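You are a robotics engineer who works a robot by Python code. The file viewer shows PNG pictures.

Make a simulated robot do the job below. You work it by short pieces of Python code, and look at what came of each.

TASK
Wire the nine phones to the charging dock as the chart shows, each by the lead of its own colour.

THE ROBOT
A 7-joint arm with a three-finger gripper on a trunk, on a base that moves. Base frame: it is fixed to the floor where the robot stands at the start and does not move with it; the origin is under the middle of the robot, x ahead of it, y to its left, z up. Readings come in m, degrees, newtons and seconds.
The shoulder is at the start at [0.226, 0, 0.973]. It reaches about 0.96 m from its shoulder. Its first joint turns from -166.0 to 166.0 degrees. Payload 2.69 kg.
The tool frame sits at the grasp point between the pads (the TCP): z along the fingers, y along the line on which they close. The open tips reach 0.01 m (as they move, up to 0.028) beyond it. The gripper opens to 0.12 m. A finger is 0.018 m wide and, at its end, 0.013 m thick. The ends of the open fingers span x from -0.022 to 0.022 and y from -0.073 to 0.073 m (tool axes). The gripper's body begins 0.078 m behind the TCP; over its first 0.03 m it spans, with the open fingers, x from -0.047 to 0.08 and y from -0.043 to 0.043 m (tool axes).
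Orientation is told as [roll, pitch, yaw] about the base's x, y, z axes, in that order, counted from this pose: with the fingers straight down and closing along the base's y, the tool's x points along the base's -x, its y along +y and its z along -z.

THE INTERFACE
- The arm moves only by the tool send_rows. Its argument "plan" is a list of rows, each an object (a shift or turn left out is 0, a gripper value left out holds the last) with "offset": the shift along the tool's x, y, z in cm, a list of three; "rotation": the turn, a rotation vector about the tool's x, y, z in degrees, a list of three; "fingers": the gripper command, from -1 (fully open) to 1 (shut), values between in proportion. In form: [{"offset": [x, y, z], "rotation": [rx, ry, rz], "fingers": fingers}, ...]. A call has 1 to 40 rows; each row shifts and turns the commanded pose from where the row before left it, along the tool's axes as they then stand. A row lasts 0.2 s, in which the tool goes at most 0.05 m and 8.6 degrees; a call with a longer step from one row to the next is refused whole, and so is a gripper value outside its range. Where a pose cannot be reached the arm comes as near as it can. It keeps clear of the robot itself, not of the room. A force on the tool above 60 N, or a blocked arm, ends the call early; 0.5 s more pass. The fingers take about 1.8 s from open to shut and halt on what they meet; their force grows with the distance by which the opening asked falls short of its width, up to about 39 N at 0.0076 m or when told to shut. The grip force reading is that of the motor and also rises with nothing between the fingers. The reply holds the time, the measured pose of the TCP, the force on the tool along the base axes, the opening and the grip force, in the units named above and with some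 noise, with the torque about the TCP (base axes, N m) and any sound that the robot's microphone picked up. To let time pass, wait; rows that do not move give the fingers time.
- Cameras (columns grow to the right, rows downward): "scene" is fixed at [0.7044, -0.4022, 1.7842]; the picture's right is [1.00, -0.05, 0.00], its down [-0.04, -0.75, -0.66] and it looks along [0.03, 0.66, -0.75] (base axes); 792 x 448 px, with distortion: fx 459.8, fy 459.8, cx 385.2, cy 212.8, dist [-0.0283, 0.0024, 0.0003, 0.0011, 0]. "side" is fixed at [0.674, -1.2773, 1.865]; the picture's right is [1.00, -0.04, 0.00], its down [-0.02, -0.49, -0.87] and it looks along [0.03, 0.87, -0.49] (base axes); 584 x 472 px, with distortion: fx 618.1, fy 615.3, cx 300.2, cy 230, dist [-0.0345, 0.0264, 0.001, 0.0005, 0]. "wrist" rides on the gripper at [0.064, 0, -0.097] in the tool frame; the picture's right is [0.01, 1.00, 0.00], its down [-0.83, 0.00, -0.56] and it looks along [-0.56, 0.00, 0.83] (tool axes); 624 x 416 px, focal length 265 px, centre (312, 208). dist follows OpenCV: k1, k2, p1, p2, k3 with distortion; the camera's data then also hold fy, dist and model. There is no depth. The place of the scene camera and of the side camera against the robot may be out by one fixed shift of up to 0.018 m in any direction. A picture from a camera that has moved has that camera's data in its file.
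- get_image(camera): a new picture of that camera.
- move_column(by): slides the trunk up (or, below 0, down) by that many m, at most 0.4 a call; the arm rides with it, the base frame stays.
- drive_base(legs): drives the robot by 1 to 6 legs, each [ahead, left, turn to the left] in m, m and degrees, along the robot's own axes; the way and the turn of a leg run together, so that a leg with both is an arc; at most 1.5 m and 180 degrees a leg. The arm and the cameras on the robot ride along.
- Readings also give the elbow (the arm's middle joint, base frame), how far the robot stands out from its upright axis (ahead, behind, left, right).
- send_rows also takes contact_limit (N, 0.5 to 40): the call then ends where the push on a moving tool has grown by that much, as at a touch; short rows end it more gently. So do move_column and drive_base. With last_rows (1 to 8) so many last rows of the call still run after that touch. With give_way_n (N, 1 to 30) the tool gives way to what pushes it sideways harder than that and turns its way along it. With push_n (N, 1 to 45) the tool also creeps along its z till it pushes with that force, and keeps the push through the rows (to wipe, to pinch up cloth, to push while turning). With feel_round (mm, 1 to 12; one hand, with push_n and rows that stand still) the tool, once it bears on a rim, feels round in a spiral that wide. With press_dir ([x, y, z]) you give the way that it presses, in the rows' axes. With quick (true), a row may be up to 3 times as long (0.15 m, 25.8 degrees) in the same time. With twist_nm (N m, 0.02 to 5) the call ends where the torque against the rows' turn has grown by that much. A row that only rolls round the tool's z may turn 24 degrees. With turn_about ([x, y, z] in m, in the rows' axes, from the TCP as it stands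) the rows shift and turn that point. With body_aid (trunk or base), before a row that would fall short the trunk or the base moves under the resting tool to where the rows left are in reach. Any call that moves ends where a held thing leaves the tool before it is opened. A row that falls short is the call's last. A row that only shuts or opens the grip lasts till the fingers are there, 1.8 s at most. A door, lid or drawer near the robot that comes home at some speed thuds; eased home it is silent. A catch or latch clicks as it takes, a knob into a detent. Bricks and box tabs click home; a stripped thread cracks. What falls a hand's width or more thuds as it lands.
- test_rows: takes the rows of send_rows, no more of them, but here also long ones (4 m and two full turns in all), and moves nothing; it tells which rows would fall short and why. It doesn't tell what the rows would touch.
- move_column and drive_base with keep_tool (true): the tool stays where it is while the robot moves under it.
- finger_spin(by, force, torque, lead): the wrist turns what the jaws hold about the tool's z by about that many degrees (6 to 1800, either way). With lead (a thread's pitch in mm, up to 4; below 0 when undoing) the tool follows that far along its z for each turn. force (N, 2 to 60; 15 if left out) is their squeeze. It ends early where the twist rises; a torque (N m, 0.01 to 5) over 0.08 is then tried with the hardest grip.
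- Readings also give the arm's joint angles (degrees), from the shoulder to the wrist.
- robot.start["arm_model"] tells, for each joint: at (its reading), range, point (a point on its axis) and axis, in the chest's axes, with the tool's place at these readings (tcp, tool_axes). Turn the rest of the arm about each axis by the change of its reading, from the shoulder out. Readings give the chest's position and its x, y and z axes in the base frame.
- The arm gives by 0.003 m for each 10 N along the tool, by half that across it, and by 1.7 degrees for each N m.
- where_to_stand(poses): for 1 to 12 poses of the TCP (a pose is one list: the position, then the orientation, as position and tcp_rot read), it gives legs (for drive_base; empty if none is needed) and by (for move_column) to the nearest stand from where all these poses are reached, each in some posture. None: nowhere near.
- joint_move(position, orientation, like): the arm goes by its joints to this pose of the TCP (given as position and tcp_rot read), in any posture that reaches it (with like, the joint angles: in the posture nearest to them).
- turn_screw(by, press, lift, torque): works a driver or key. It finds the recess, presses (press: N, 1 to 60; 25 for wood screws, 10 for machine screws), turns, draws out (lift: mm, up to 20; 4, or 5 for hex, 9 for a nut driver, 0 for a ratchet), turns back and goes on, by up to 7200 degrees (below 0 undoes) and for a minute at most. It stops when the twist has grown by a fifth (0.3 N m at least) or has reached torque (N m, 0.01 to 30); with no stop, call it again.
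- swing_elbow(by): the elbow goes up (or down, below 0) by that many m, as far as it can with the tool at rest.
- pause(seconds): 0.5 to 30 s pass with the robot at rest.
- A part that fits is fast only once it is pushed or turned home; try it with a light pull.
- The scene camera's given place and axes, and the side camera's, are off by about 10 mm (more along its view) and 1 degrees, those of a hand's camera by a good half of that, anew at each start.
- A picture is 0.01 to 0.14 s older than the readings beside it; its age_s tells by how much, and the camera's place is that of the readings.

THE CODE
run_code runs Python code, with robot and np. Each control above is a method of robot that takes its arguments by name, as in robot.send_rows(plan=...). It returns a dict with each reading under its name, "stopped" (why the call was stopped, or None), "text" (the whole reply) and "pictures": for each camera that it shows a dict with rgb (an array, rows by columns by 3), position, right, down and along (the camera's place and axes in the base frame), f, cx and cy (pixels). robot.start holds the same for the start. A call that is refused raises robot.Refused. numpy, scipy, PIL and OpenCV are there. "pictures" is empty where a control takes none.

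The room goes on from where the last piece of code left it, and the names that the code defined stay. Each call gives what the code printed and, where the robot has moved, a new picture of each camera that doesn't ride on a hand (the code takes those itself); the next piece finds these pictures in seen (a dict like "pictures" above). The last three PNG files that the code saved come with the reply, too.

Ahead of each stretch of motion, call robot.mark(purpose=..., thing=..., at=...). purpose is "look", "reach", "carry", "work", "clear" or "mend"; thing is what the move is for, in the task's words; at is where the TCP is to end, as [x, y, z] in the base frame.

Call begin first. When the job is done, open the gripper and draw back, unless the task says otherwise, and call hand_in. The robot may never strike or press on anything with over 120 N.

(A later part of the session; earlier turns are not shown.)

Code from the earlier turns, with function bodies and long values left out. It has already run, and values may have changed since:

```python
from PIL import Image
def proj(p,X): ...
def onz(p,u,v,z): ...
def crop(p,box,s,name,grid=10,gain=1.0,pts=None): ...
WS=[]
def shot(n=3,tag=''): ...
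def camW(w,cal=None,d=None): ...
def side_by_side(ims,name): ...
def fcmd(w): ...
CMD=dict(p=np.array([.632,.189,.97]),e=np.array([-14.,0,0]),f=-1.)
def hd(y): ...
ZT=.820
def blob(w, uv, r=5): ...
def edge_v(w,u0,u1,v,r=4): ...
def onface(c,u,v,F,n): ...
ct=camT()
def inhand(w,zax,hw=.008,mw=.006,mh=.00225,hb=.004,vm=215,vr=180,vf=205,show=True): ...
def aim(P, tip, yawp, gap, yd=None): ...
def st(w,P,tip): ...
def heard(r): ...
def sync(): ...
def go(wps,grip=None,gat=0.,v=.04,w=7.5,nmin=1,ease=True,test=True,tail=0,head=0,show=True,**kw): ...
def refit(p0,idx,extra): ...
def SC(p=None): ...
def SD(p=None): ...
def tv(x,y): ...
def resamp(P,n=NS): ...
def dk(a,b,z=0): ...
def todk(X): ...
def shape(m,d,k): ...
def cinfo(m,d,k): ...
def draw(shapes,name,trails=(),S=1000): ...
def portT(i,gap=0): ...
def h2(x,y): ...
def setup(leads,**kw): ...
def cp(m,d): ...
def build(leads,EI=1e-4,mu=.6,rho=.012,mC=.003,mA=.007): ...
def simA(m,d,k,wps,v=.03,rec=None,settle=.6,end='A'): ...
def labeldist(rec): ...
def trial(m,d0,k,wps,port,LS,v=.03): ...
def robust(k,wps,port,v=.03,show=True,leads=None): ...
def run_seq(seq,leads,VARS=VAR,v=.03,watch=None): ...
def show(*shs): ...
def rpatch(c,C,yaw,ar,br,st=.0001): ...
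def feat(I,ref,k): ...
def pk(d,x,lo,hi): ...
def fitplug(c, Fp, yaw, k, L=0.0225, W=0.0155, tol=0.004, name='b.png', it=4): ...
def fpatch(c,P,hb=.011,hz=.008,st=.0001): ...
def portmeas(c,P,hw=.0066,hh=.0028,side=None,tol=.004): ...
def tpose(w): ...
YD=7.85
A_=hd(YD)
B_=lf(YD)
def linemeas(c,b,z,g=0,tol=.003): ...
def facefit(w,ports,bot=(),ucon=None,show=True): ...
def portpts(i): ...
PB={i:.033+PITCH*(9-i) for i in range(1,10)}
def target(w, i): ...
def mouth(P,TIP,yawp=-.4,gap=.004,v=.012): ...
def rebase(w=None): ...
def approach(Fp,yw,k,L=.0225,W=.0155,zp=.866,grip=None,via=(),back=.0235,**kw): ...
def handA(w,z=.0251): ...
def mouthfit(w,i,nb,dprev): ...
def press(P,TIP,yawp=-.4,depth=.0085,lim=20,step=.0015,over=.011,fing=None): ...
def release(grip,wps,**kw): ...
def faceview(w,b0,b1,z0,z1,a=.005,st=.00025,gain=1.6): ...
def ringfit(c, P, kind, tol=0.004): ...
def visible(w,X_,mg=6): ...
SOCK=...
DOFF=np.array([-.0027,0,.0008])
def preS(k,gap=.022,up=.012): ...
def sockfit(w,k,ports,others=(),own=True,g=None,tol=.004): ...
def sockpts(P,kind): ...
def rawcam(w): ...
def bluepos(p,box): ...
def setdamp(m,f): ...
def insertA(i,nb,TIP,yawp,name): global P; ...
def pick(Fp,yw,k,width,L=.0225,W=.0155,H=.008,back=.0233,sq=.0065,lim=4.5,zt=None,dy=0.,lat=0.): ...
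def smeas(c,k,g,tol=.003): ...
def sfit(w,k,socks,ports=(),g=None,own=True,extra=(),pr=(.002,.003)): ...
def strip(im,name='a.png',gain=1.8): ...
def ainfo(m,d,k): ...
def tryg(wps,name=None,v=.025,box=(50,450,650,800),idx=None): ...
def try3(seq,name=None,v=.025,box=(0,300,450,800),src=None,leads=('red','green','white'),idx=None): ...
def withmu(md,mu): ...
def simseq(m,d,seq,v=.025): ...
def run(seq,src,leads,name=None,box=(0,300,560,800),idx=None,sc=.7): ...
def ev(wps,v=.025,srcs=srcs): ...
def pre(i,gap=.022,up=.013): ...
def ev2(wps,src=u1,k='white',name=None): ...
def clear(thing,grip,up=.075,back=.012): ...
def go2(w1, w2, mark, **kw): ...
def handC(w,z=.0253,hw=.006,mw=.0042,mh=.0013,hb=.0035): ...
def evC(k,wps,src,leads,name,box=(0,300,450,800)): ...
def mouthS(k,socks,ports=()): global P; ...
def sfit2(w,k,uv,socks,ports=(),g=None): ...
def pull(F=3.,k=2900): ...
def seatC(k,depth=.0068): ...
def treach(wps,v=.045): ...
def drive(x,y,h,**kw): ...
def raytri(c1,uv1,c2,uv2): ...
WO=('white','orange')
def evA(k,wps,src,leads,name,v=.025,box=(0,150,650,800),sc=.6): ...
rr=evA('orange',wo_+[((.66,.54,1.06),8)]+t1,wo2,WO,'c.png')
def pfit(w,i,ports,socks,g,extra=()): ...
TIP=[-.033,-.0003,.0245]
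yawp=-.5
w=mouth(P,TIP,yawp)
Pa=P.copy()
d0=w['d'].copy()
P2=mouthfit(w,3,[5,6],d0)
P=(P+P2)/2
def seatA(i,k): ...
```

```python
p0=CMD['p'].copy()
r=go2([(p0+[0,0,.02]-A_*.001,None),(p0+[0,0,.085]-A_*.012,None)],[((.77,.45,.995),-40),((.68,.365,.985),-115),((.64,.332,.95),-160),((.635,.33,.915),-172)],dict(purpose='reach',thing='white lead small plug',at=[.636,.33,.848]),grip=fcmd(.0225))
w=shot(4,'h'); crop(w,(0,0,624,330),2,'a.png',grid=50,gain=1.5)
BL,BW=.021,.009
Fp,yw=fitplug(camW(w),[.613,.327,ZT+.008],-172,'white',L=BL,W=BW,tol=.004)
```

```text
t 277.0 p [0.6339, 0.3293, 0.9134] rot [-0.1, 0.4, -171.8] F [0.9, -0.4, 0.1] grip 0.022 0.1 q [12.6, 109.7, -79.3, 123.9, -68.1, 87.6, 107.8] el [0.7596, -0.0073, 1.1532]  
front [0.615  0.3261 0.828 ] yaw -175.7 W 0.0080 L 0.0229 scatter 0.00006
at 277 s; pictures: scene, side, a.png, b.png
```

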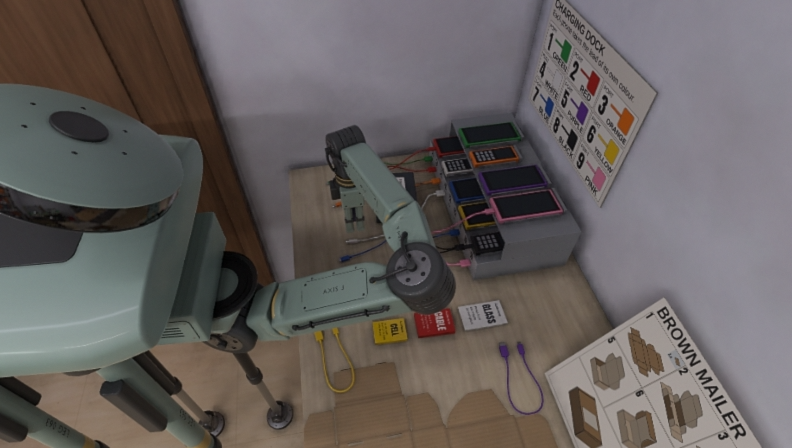

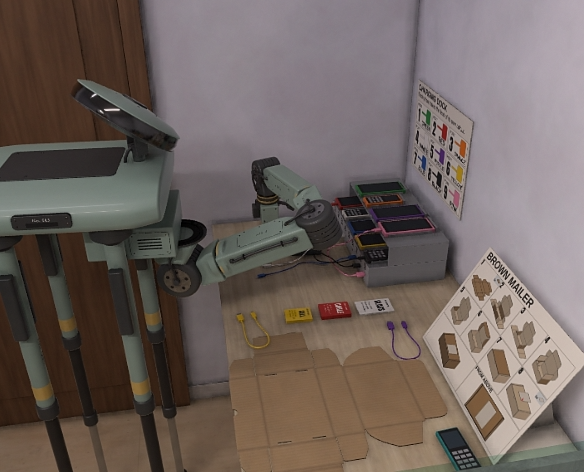

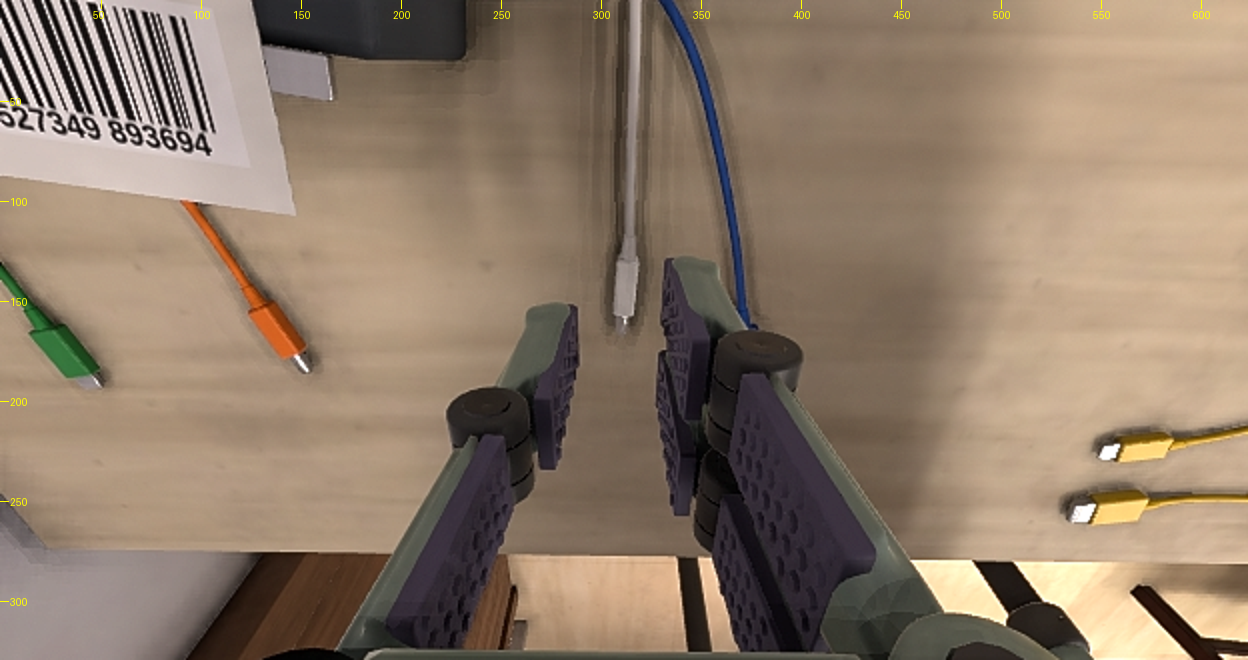

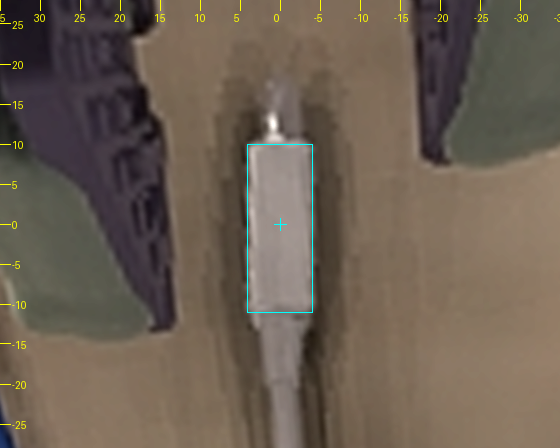

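```python
Fp,yw=approach(Fp,yw,'white',L=BL,W=BW,zp=.862,back=.0235,grip=fcmd(.018),v=.025)
side_by_side([Image.fromarray(np.clip(x['rgb'][140:240,280:340]*1.8,0,255).astype(np.uint8)).resize((480,800),Image.BICUBIC) for x in (WS[34],WS[37],WS[-1])],'a.png'); print(WS[37]['grip'])
```

```text
t 278.0 p [0.6375, 0.3261, 0.8615] rot [0.2, -0.1, -175.5] F [-0.4, -0.1, -0.5] grip 0.0184 0.0 q [12.6, 107.2, -86.4, 126.4, -73.9, 82.8, 112.3] el [0.7692, -0.0087, 1.1344]  
front [0.6163 0.3258 0.828 ] yaw -176.6 W 0.0080 L 0.0236 scatter 0.00004
0.0093
at 278 s; pictures: scene, side, b.png, a.png
```

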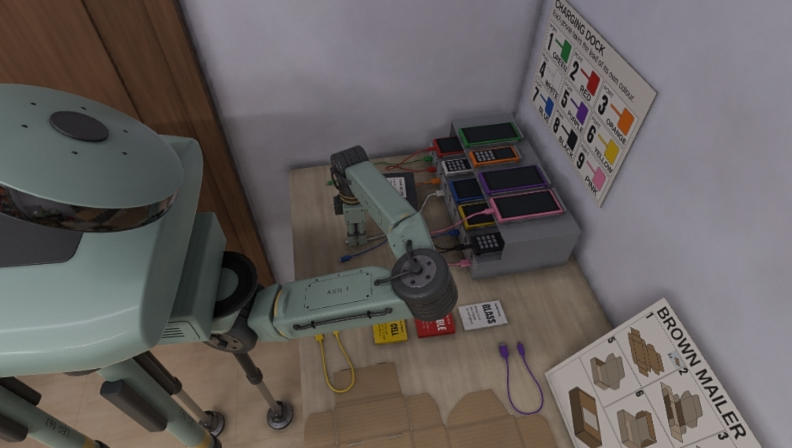

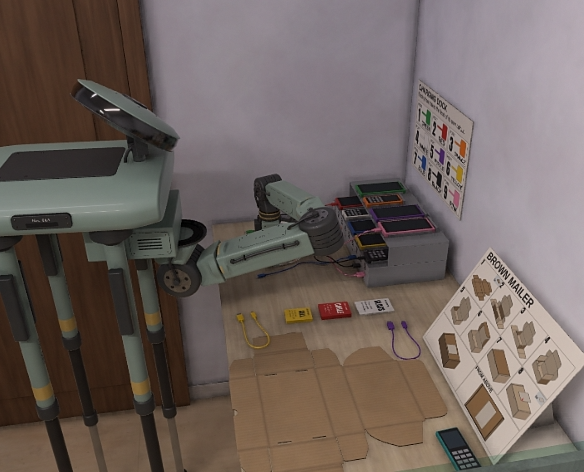

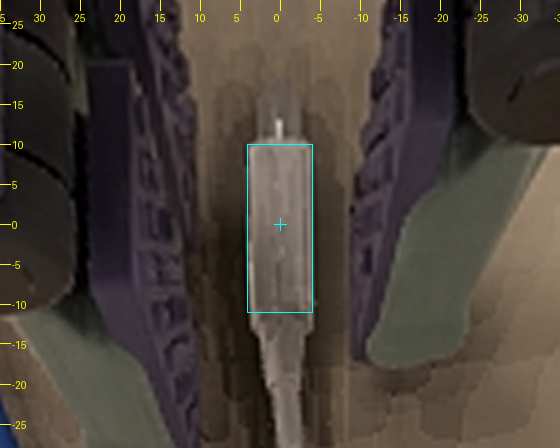

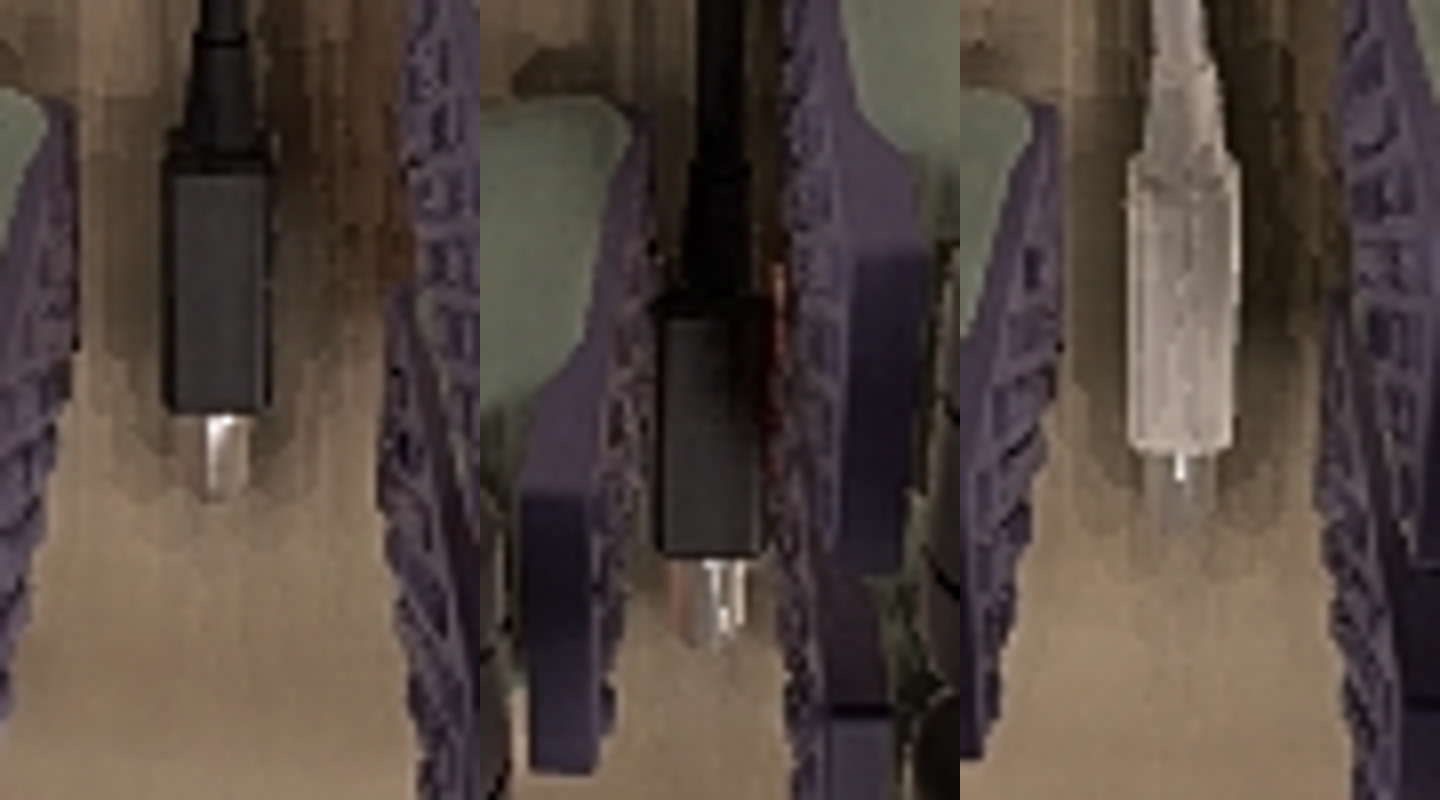

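```python
w=pick(Fp+hd(yw)*.0003,yw,'white',.0088,L=BL,W=.0082,H=.008,back=.0236)
side_by_side([Image.fromarray(np.clip(x['rgb'][140:240,280:340]*1.8,0,255).astype(np.uint8)).resize((480,800),Image.BICUBIC) for x in (WS[37],WS[39],WS[-1])],'a.png')
for x in (WS[37],w):
    o=inhand(x,.0244,hw=.0042,mw=.0028,mh=0.,hb=.004,vm=213,vr=183,vf=204); vf=edge_v(x,304,312,209.5); print(vf,onz(ct,308,vf,.0204))
```

```text
t 280.3 p [0.6418, 0.3279, 0.8476] rot [0.1, 0.0, -176.8] F [-0.9, -0.2, 0.4] grip 0.0184 0.1 q [12.3, 106.6, -88.4, 126.3, -75.5, 81.6, 113.3] el [0.7709, -0.0065, 1.1301] STOP stopped in row 9: the force on the tool changed by as much as was asked; the commanded pose now lies on the row's line, as far along as the tool got
front [0.6165 0.327  0.8278] yaw -175.1 W 0.0080 L 0.0246 scatter 0.00003
front in hand [-0.0247  0.0006  0.0204] yaw 1.7
t 281.4 p [0.6418, 0.3279, 0.8476] rot [0.1, 0.0, -176.8] F [-1.2, -0.1, -0.1] grip 0.0085 38.5 q [12.3, 106.6, -88.4, 126.3, -75.5, 81.6, 113.3] el [0.7709, -0.0065, 1.1301]  
metal 303.5 312.3 [-0.0276 -0.0003  0.0244] w 0.0052
rear 301.6 316.6 [-0.0054  0.0001  0.0209] w 0.008
front 302.2 314.3 [-0.0189 -0.0002  0.0209] w 0.0068
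209.46080016670268 [-0.0223 -0.0003  0.0204]
metal 302.5 314.7 [-0.0276  0.0001  0.0244] w 0.0072
rear 298.8 316.3 [-0.0054 -0.0007  0.0209] w 0.0094
front 300.6 314.5 [-0.0189 -0.0006  0.0209] w 0.0079
213.16874455998374 [-0.0249 -0.0003  0.0204]
at 281 s; pictures: scene, side, a.png
```

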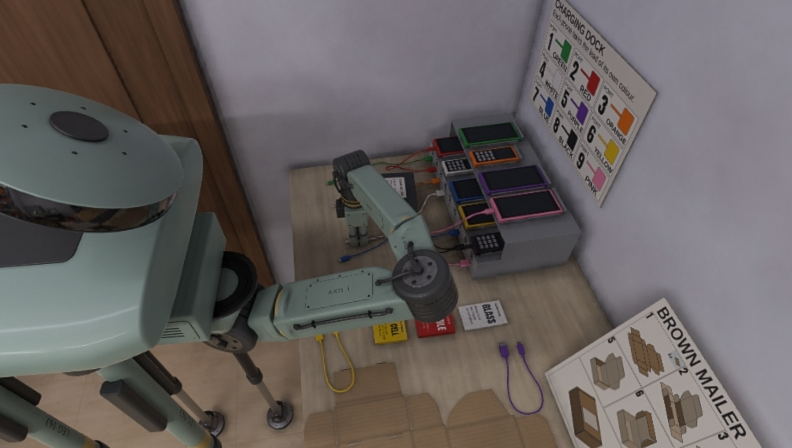

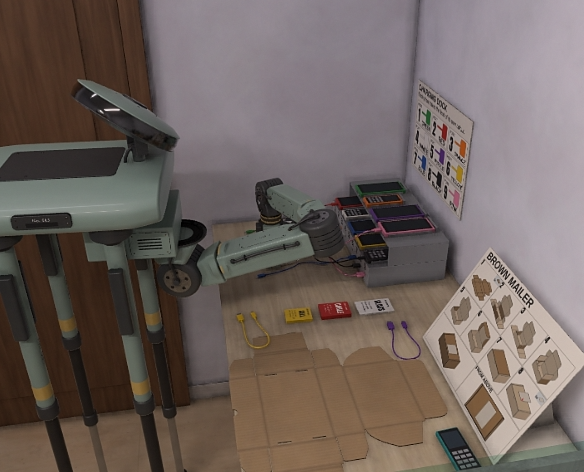

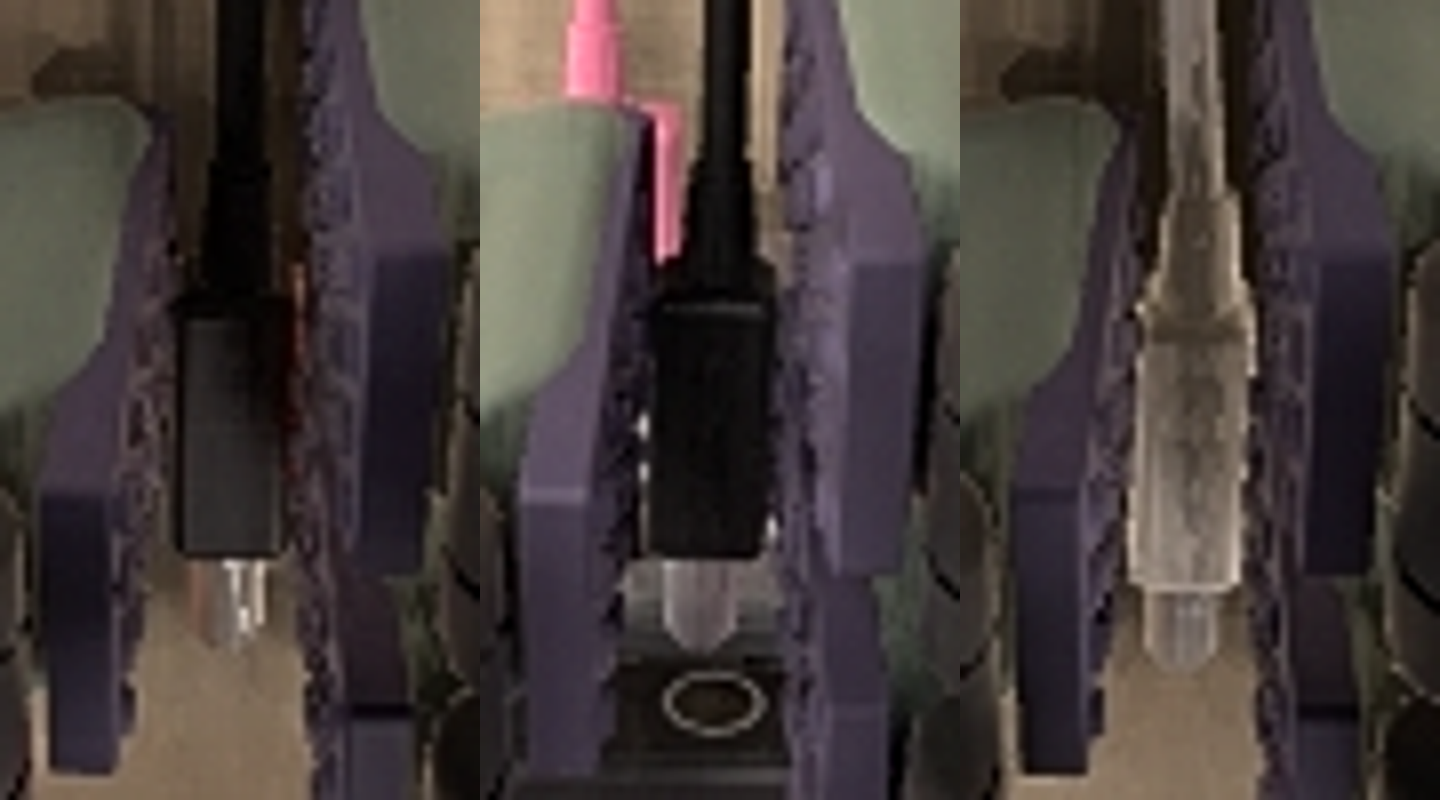

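```python
print(onz(ct,307.4,223.3,.0244-.0024),onz(ct,307.8,221.2,.0244-.0024))
wsrc={}
for i,(m,d) in rr.items(): wsrc[i]=(m,d)
def evC(k,wps,src,leads,name,box=(0,250,500,700)):
    ims=[];out={}
    for i,(m,d) in src.items():
        d=cp(m,d); rec=[]; simA(m,d,k,wps+[(dk(*SOCK[k])-A_*.021+[0,0,.025],YD)],v=.03,rec=rec,end='C',settle=.4); out[i]=(m,d)
        S=shape(m,d,k); print(i,'label',labeldist(rec),'loop a',round(min(todk(p)[0] for p in S),3),'b',np.round([min(todk(p)[1] for p in S),max(todk(p)[1] for p in S)],3),'z',np.round(S[2:-2:2,2]-ZT,2),[(j,cinfo(m,d,j)[0]) for j in leads if j!=k])
        ims.append(draw([(j,shape(m,d,j)) for j in leads],None,trails=rec[::3]).crop(box))
    side_by_side([x.resize((x.width*3//4,x.height*3//4)) for x in ims],name); return out
wsrc={i:rr[i] for i in (0,1)}
for (m,d) in wsrc.values(): pass
pa=[((.645,.33,.89),-175),((.68,.345,.975),-130),((.74,.41,1.02),-65),((.795,.48,.99),-10),preS('white',.014,.012)]
pb=[((.645,.33,.89),-175),((.68,.35,1.0),-130),((.72,.44,1.04),-65),((.77,.51,1.0),-10),preS('white',.014,.012)]
pc=[((.645,.33,.89),-175),((.70,.335,.95),-130),((.79,.37,.97),-65),((.825,.45,.955),-10),preS('white',.014,.012)]
for p_,n_ in ((pa,'a.png'),(pb,'b.png'),(pc,'c.png')): evC('white',p_,wsrc,WO,n_)
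```

```text
[-0.0335 -0.0005  0.022 ] [-0.0319 -0.0003  0.022 ]
0 label 0.019 loop a -0.089 b [0.207 0.317] z [0.03 0.03 0.04 0.03 0.01 0.   0.02 0.04 0.06 0.07] [('orange', array([0.581, 0.513, 0.824]))]
1 label 0.02 loop a -0.089 b [0.209 0.317] z [0.03 0.03 0.04 0.03 0.01 0.   0.02 0.04 0.06 0.07] [('orange', array([0.595, 0.502, 0.824]))]
0 label 0.021 loop a -0.092 b [0.208 0.316] z [0.03 0.04 0.06 0.07 0.06 0.04 0.04 0.06 0.07 0.07] [('orange', array([0.581, 0.513, 0.824]))]
1 label 0.021 loop a -0.092 b [0.209 0.316] z [0.03 0.04 0.06 0.07 0.06 0.04 0.04 0.06 0.07 0.07] [('orange', array([0.595, 0.502, 0.824]))]
0 label 0.023 loop a -0.089 b [0.204 0.317] z [0.03 0.02 0.02 0.02 0.01 0.   0.02 0.04 0.06 0.07] [('orange', array([0.581, 0.513, 0.824]))]
1 label 0.024 loop a -0.089 b [0.204 0.317] z [0.03 0.02 0.02 0.02 0.01 0.   0.02 0.04 0.06 0.07] [('orange', array([0.595, 0.502, 0.824]))]
at 281 s; pictures: a.png, b.png, c.png
```

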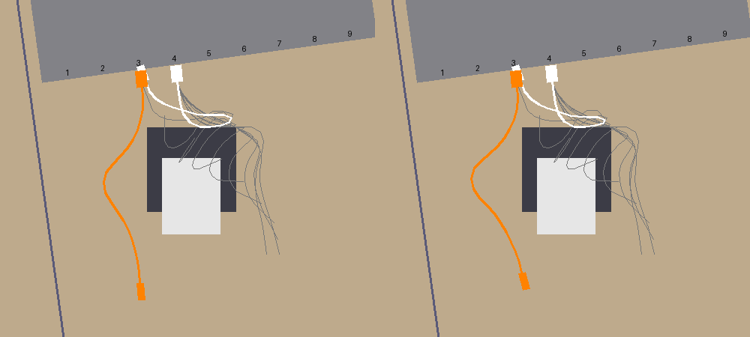

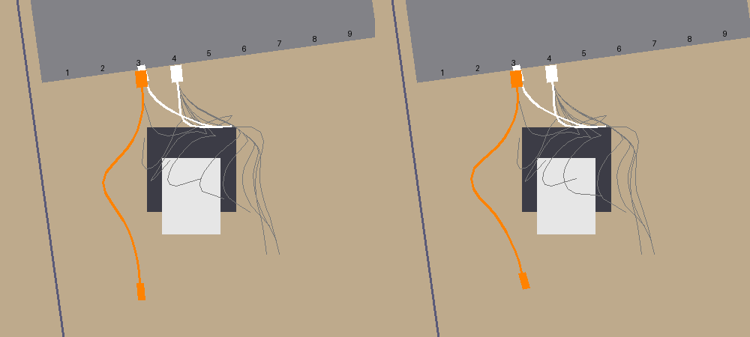

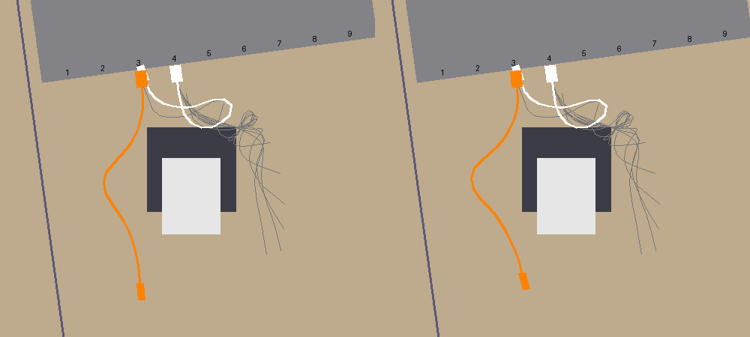

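```python
TIP=[-.0335,-.0006,.0244]; yawp=-1.0
def preS(k,gap=.022,up=.012): return (dk(*SOCK[k])+DOFF+B_*.002-A_*(.033+gap)+[0,0,.025+up],YD)
rebase(); pS=preS('white',.016,.012)
robot.mark(purpose='carry',thing='white lead small plug to the white phone',at=[float(x) for x in pS[0]])
r=go([((.644,.33,.89),-175),((.68,.35,1.0),-130),((.725,.44,1.035),-65),((.775,.505,1.0),-10),pS],v=.03)
w=shot(4,'preS'); crop(w,(0,0,624,330),2,'a.png',grid=50,gain=1.5,pts=[proj(camW(w),dk(*SOCK[k])+DOFF+B_*.002) for k in SOCK])
crop(SD(),(190,130,420,320),5,'c.png',gain=1.3,grid=20)
```

```text
t 287.6 p [0.8311, 0.502, 0.9329] rot [0.1, -0.1, 7.9] F [0.0, 0.0, 0.1] grip 0.0085 39.2 q [-15.2, 101.0, -83.5, 62.0, -83.1, 100.7, -105.9] el [0.7484, 0.1568, 1.0993]
at 288 s; pictures: scene, side, a.png, c.png
```

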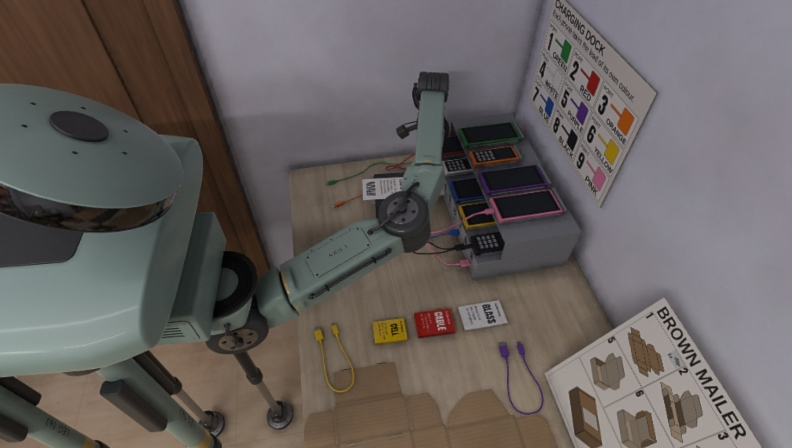

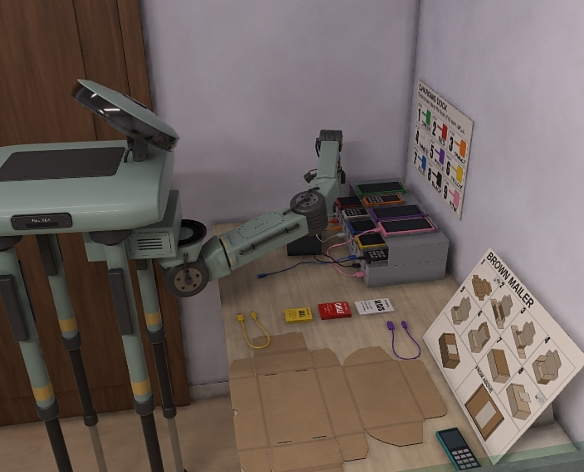

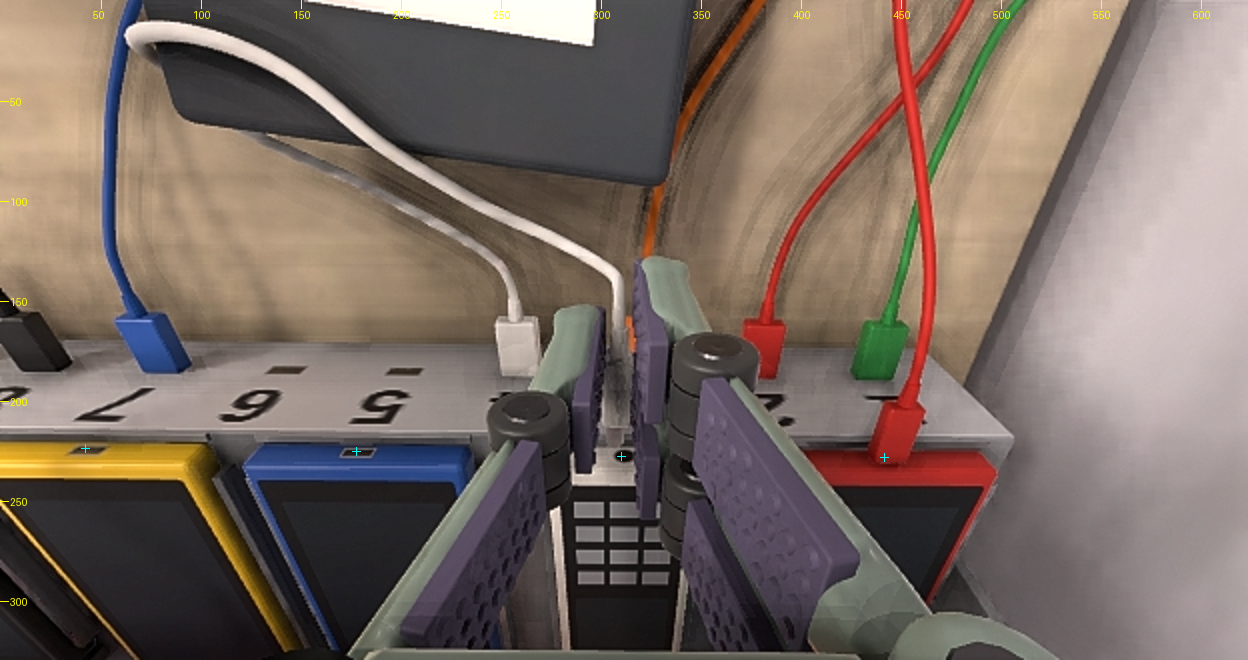

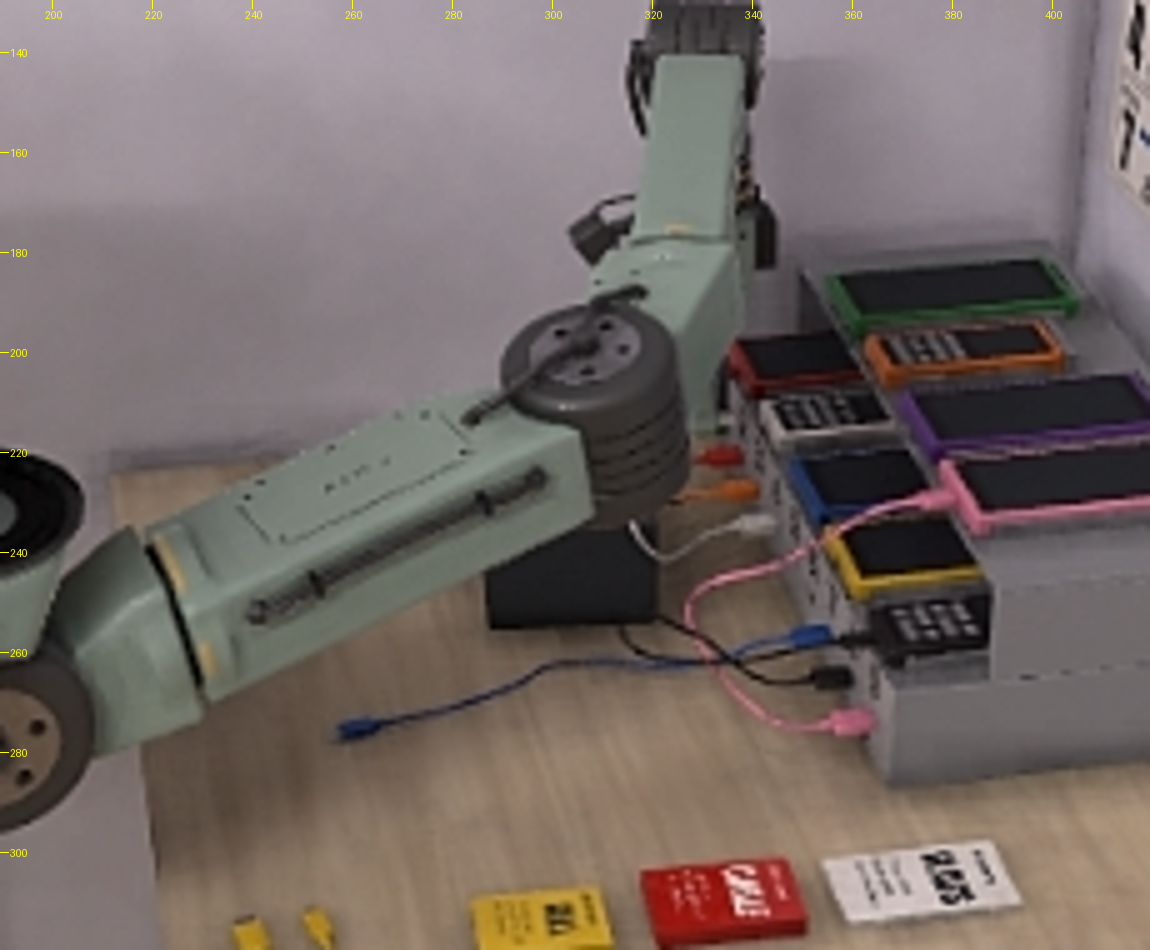

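```python
P=sfit(w,'white',['blue','yellow'],ports=[5,6],g=DOFF+B_*.0025,own=False); print(st(w,P,TIP))
w=mouth(P,TIP,yawp,gap=.0045); Pa=P.copy()
P=sfit(w,'white',['blue'],[5,6],g=Pa-dk(*SOCK['white']),own=False); print(P-Pa,st(w,P,TIP))
crop(w,(278,160,340,255),8,'a.png',gain=2.,pts=[proj(camW(w),x) for x in sockpts(dk(*SOCK['white']),'round')])
```

```text
blue [178.5 226. ] (np.float64(0.0091), np.float64(0.003))
yellow [ 43.7 224.7] (np.float64(0.0097), np.float64(0.0036))
d [ 0.0028 -0.0024 -0.0011 -0.0007 -0.0012 -0.0017] res [-0.3  0.4 -0.2  0.5  0.9 -0.3 -0.3 -0.8] sock [0.0043 0.3125] 0.07540000000000002
(array([-15.66,  -2.73,  12.51]), array([7.93, 0.05, 0.12]))
t 288.4 p [0.8409, 0.5056, 0.9211] rot [0.0, 0.2, 8.6] F [-0.4, -0.3, -0.3] grip 0.0085 38.8 q [-16.2, 100.1, -84.4, 59.3, -83.9, 100.0, -108.7] el [0.7439, 0.1621, 1.0909]  
tip-port (array([-4.25, -0.8 ,  0.19]), array([ 8.65,  0.16, -0.03]))
blue [161.7 222.1] (np.float64(0.0091), np.float64(0.003))
d [ 0.0021 -0.0021 -0.0005 -0.0001  0.0002 -0.0002] res [ 0.2 -0.1 -0.1  0.  -0.   0.1] sock [0.0043 0.3125] 0.07540000000000002
[ 0.0007 -0.0005 -0.0005] (array([-4.92, -0.22,  0.69]), array([ 8.65,  0.16, -0.03]))
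at 289 s; pictures: scene, side, a.png
```

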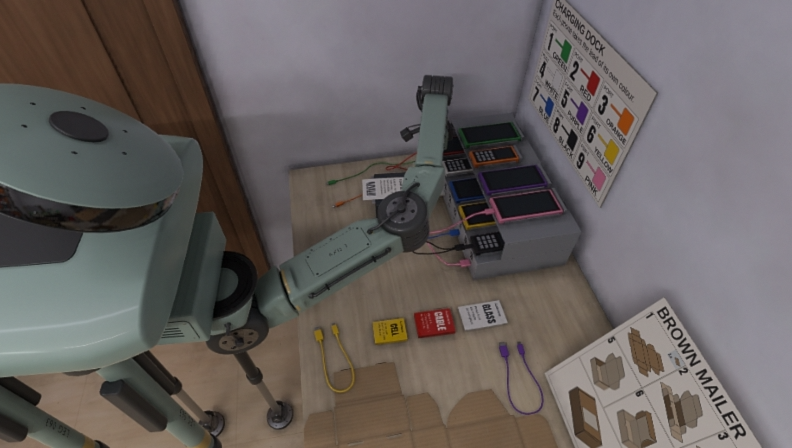

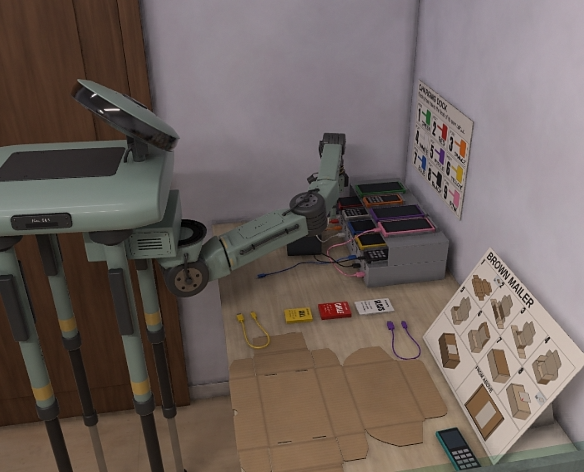

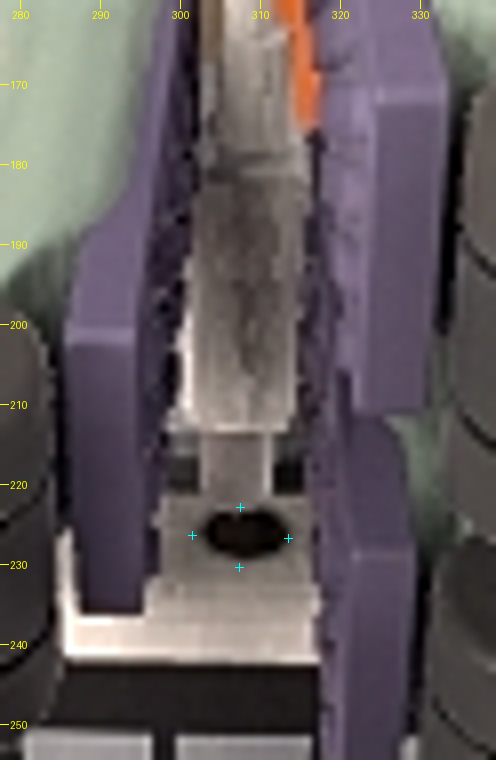

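```python
TIP=[-.0335,-.0008,.0244]
P=sfit2(w,'white',(308.0,226.2),['blue'],[5,6],g=-w['d'][:3]); print(P-Pa,st(w,P,TIP))
P=P+[0,0,.0004]
r=seatC('white',depth=.0085)
```

```text
blue [161.7 222.1] (np.float64(0.0091), np.float64(0.003))
d [ 0.0025 -0.0022 -0.0006  0.001   0.0009 -0.0017] res [-0.2  0.3  0.4 -0.5 -0.3  0.   0.2 -0.1] sock [0.0043 0.3125] 0.07540000000000002
[ 0.0003 -0.0003 -0.0004] (array([-4.53, -0.67,  0.56]), array([ 8.65,  0.16, -0.03]))
t 292.0 p [0.8547, 0.508, 0.9202] rot [0.0, 0.6, 9.0] F [-6.3, -1.0, 1.2] grip 0.0085 38.9 q [-17.8, 100.1, -84.8, 54.5, -84.1, 100.2, -112.4] el [0.7417, 0.1736, 1.0889] STOP stopped in row 14: the force on the tool changed by as much as was asked; the commanded pose now lies on the row's line, as far along as the tool got
['heard: snap'] [-0.03, 0.09, 0.02]
tip-port (array([ 8.21, -0.66, -1.41]), array([ 9.2 ,  0.76, -0.01]))
t 293.4 p [0.8532, 0.5067, 0.9202] rot [0.1, -0.5, 8.7] F [1.6, 0.5, -0.2] grip 0.0085 38.4 q [-16.9, 100.2, -84.9, 56.7, -84.6, 99.5, -110.9] el [0.7419, 0.1656, 1.0904]  
t 294.1 p [0.8532, 0.5067, 0.9202] rot [0.1, -0.5, 8.7] F [2.6, -0.6, 0.5] grip 0.0085 39.1 q [-16.9, 100.2, -84.9, 56.7, -84.6, 99.5, -110.8] el [0.7419, 0.1656, 1.0904]  
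pull 2.7
(array([7.2 , 0.09, 0.15]), array([ 8.79, -0.52,  0.16]))
at 294 s; pictures: scene, side, a.png
```

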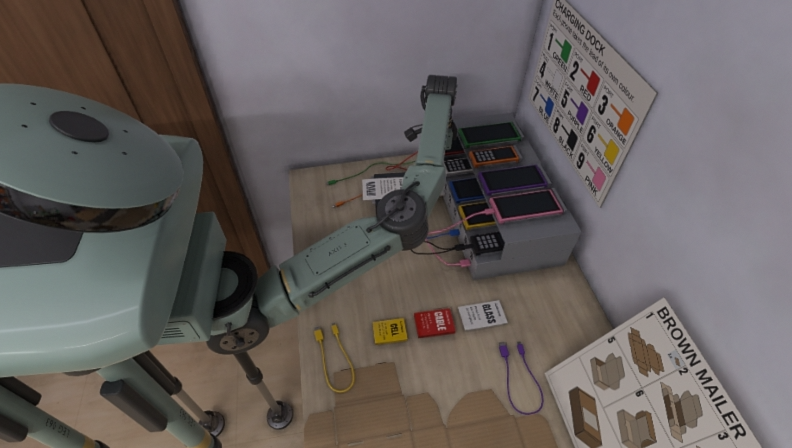

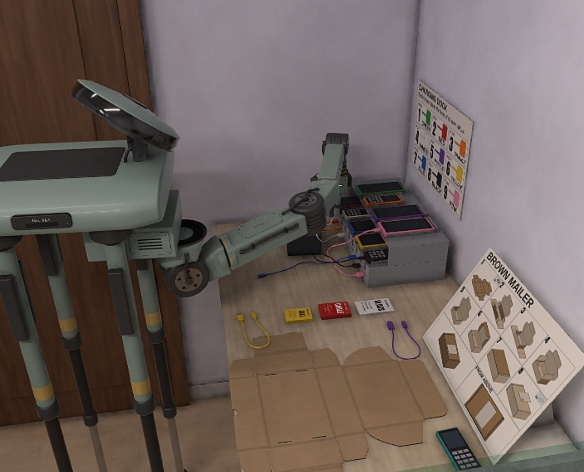

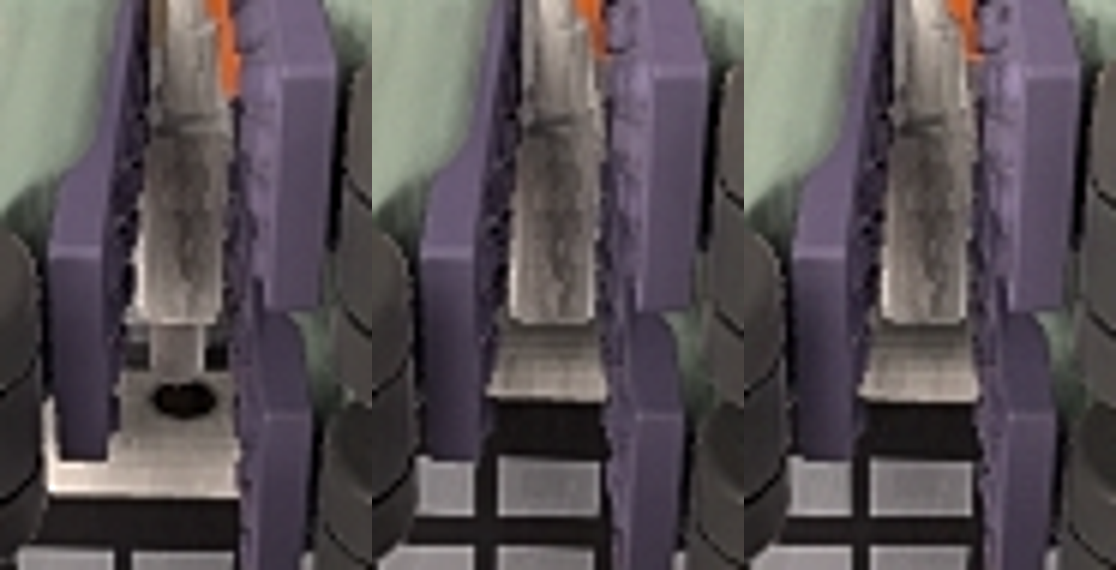

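```python
wh=[x for x in WS if x['tag']=='h'][-1]; c=camW(wh)
a_=onz(c,128,151,ZT+.008); b_=onz(c,146,175,ZT+.008); print(a_,b_,np.degrees(np.arctan2(*(b_-a_)[1::-1])))
Fo,yo=fitplug(c,b_,np.degrees(np.arctan2(*(b_-a_)[1::-1])),'orange',L=BL,W=.0082,tol=.004)
crop(WS[-1],(0,0,624,330),2,'a.png',grid=50,gain=1.5)
```

```text
[0.5976 0.4636 0.828 ] [0.5786 0.4539 0.828 ] -152.89539592242596
front [0.5772 0.4531 0.828 ] yaw -153.8 W 0.0134 L 0.0218 scatter 0.00005
at 294 s; pictures: b.png, a.png
```

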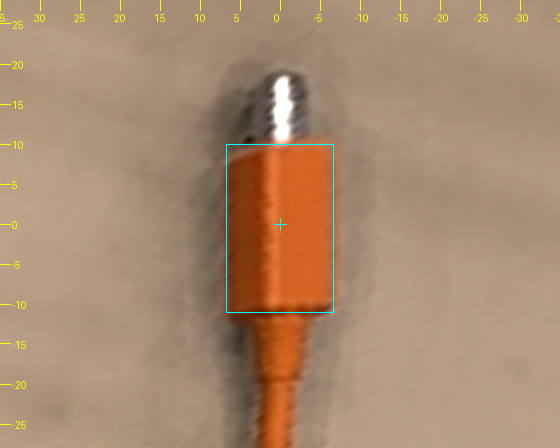

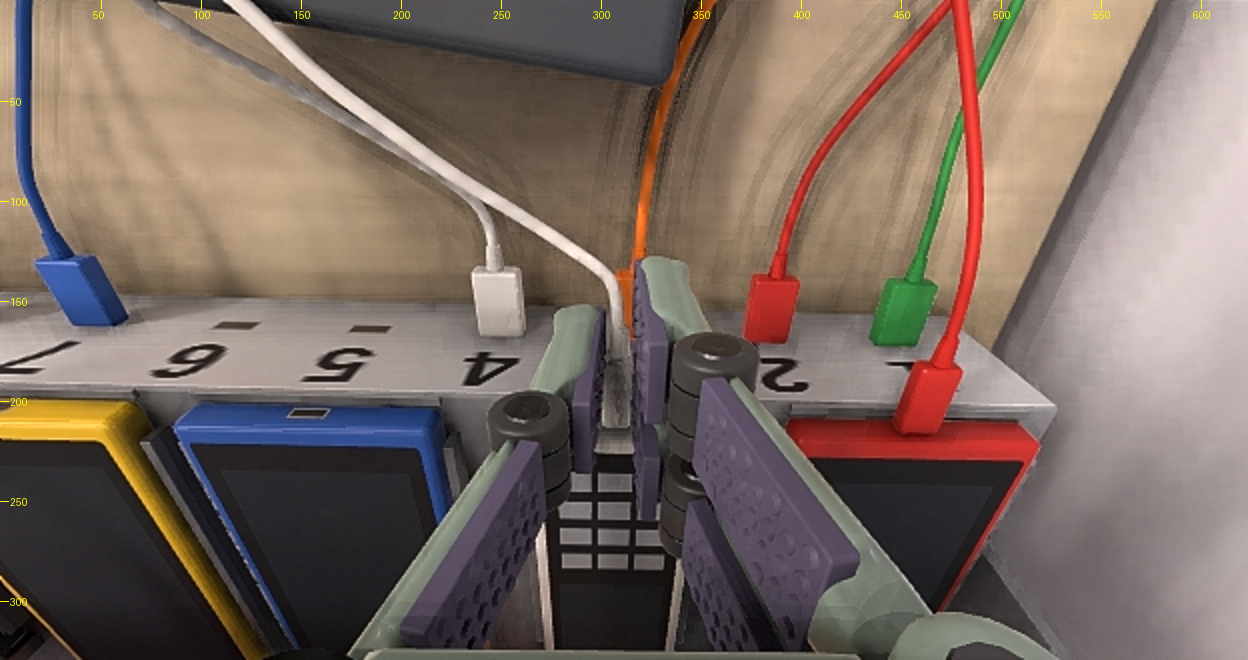

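```python
p0=CMD['p'].copy()
r=go2([(p0+[0,0,.02]-A_*.001,None),(p0+[0,0,.06]-A_*.012,None)],[((.77,.485,1.0),-40),((.66,.47,.99),-110),((.603,.467,.955),-143),((.596,.466,.915),-154)],dict(purpose='reach',thing='orange lead small plug',at=[.597,.466,.848]),grip=fcmd(.018))
w=shot(4,'h'); crop(w,(0,0,624,330),2,'a.png',grid=50,gain=1.5)
Fp,yw=fitplug(camW(w),[.576,.4555,ZT+.008],-154,'orange',L=BL,W=.0082,tol=.004)
```

```text
t 300.2 p [0.5978, 0.465, 0.9146] rot [-0.3, 0.1, -154.1] F [-0.6, 0.5, 0.4] grip 0.0182 0.2 q [-11.2, 110.1, -86.8, 103.8, -69.9, 88.0, 92.6] el [0.7422, 0.1317, 1.1509]  
front [0.5761 0.4562 0.828 ] yaw -153.0 W 0.0093 L 0.0235 scatter 0.00004
at 300 s; pictures: scene, side, a.png, b.png
```

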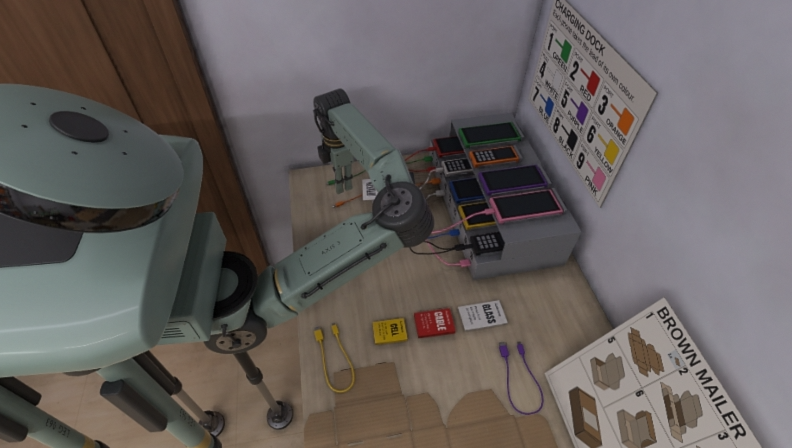

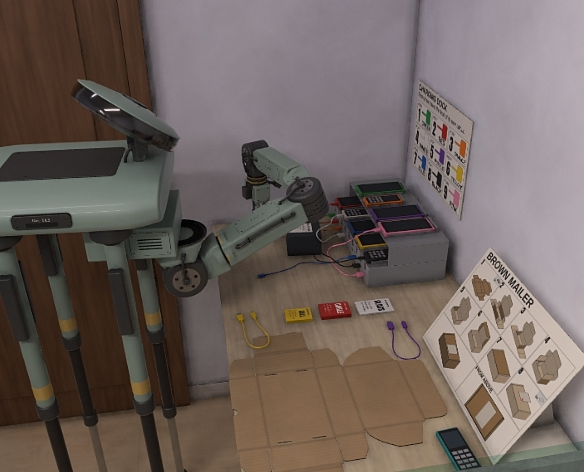

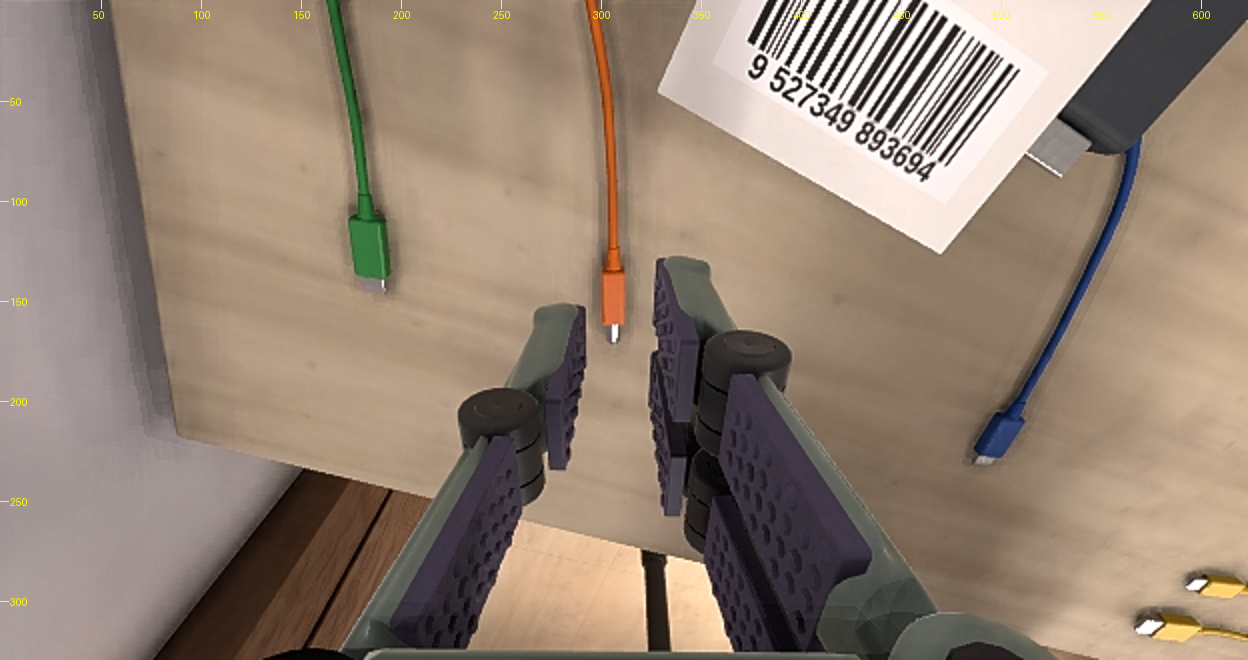

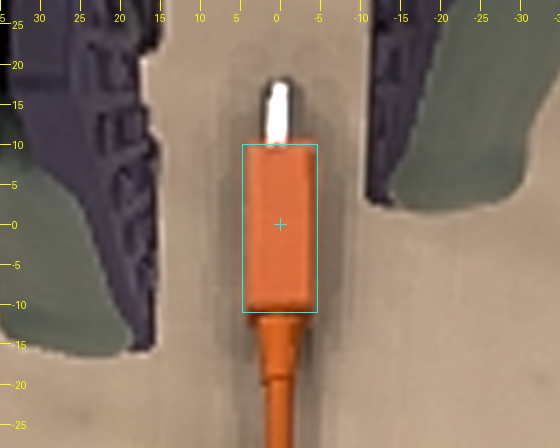

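```python
Fp,yw=approach(Fp,yw,'orange',L=BL,W=.0085,zp=.862,back=.0235,v=.025)
w=pick(Fp,yw,'orange',.0088,L=BL,W=.0085,H=.008,back=.0235,sq=.0058)
crop(w,(278,160,340,255),8,'a.png',gain=1.8)
o=inhand(w,.0244,hw=.0042,mw=.0028,mh=0.,hb=.004,vm=215,vr=183,vf=204); vf=edge_v(w,304,312,210.5); print(vf,onz(ct,308,vf,.0204))
po=[((.598,.472,.885),-151),((.61,.505,.96),-120),((.68,.52,1.03),-60),((.79,.50,1.04),-10),preS('orange',.018,.012)]
_=evC('orange',po,{i:rr[i] for i in (0,1,2)},WO,'c.png')
```

```text
t 301.2 p [0.5987, 0.4677, 0.8615] rot [-0.1, 0.0, -153.2] F [-0.3, -0.8, 1.3] grip 0.0182 0.1 q [-12.2, 106.5, -91.9, 105.2, -74.5, 83.9, 92.9] el [0.7464, 0.1408, 1.1257]  
front [0.5764 0.4574 0.828 ] yaw -152.8 W 0.0096 L 0.0246 scatter 0.00006
t 303.6 p [0.5953, 0.4671, 0.8472] rot [0.1, -0.1, -152.8] F [-0.8, -0.5, -0.2] grip 0.0182 0.1 q [-12.7, 105.7, -93.2, 105.6, -75.5, 83.0, 93.1] el [0.7478, 0.1414, 1.1211] STOP stopped in row 9: the force on the tool changed by as much as was asked; the commanded pose now lies on the row's line, as far along as the tool got
front [0.5775 0.4579 0.8276] yaw -153.7 W 0.0096 L 0.0252 scatter 0.00007
front in hand [-0.0221  0.0011  0.0204] yaw -0.9
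t 305.1 p [0.5958, 0.4681, 0.8472] rot [0.1, -0.1, -152.8] F [0.2, -0.3, 0.8] grip 0.0093 28.2 q [-12.6, 105.7, -93.2, 105.5, -75.6, 83.0, 93.0] el [0.7489, 0.1392, 1.1196]  
metal 304.3 312.1 [-0.0291 -0.0001  0.0244] w 0.0047
rear 298.8 317.4 [-0.0054 -0.0004  0.0209] w 0.0099
front 302.4 316.3 [-0.0189  0.0004  0.0209] w 0.0078
212.10251707786938 [-0.0241 -0.0003  0.0204]
0 label 0.016 loop a -0.102 b [0.267 0.326] z [0.03 0.04 0.06 0.09 0.11 0.12 0.12 0.12 0.13 0.14] [('white', array([0.646, 0.354, 0.825]))]
1 label 0.016 loop a -0.101 b [0.267 0.325] z [0.03 0.04 0.07 0.09 0.12 0.12 0.12 0.13 0.13 0.14] [('white', array([0.646, 0.353, 0.825]))]
2 label 0.016 loop a -0.101 b [0.267 0.325] z [0.03 0.05 0.07 0.1  0.12 0.13 0.12 0.13 0.13 0.14] [('white', array([0.645, 0.351, 0.825]))]
at 305 s; pictures: scene, side, b.png, a.png, c.png
```

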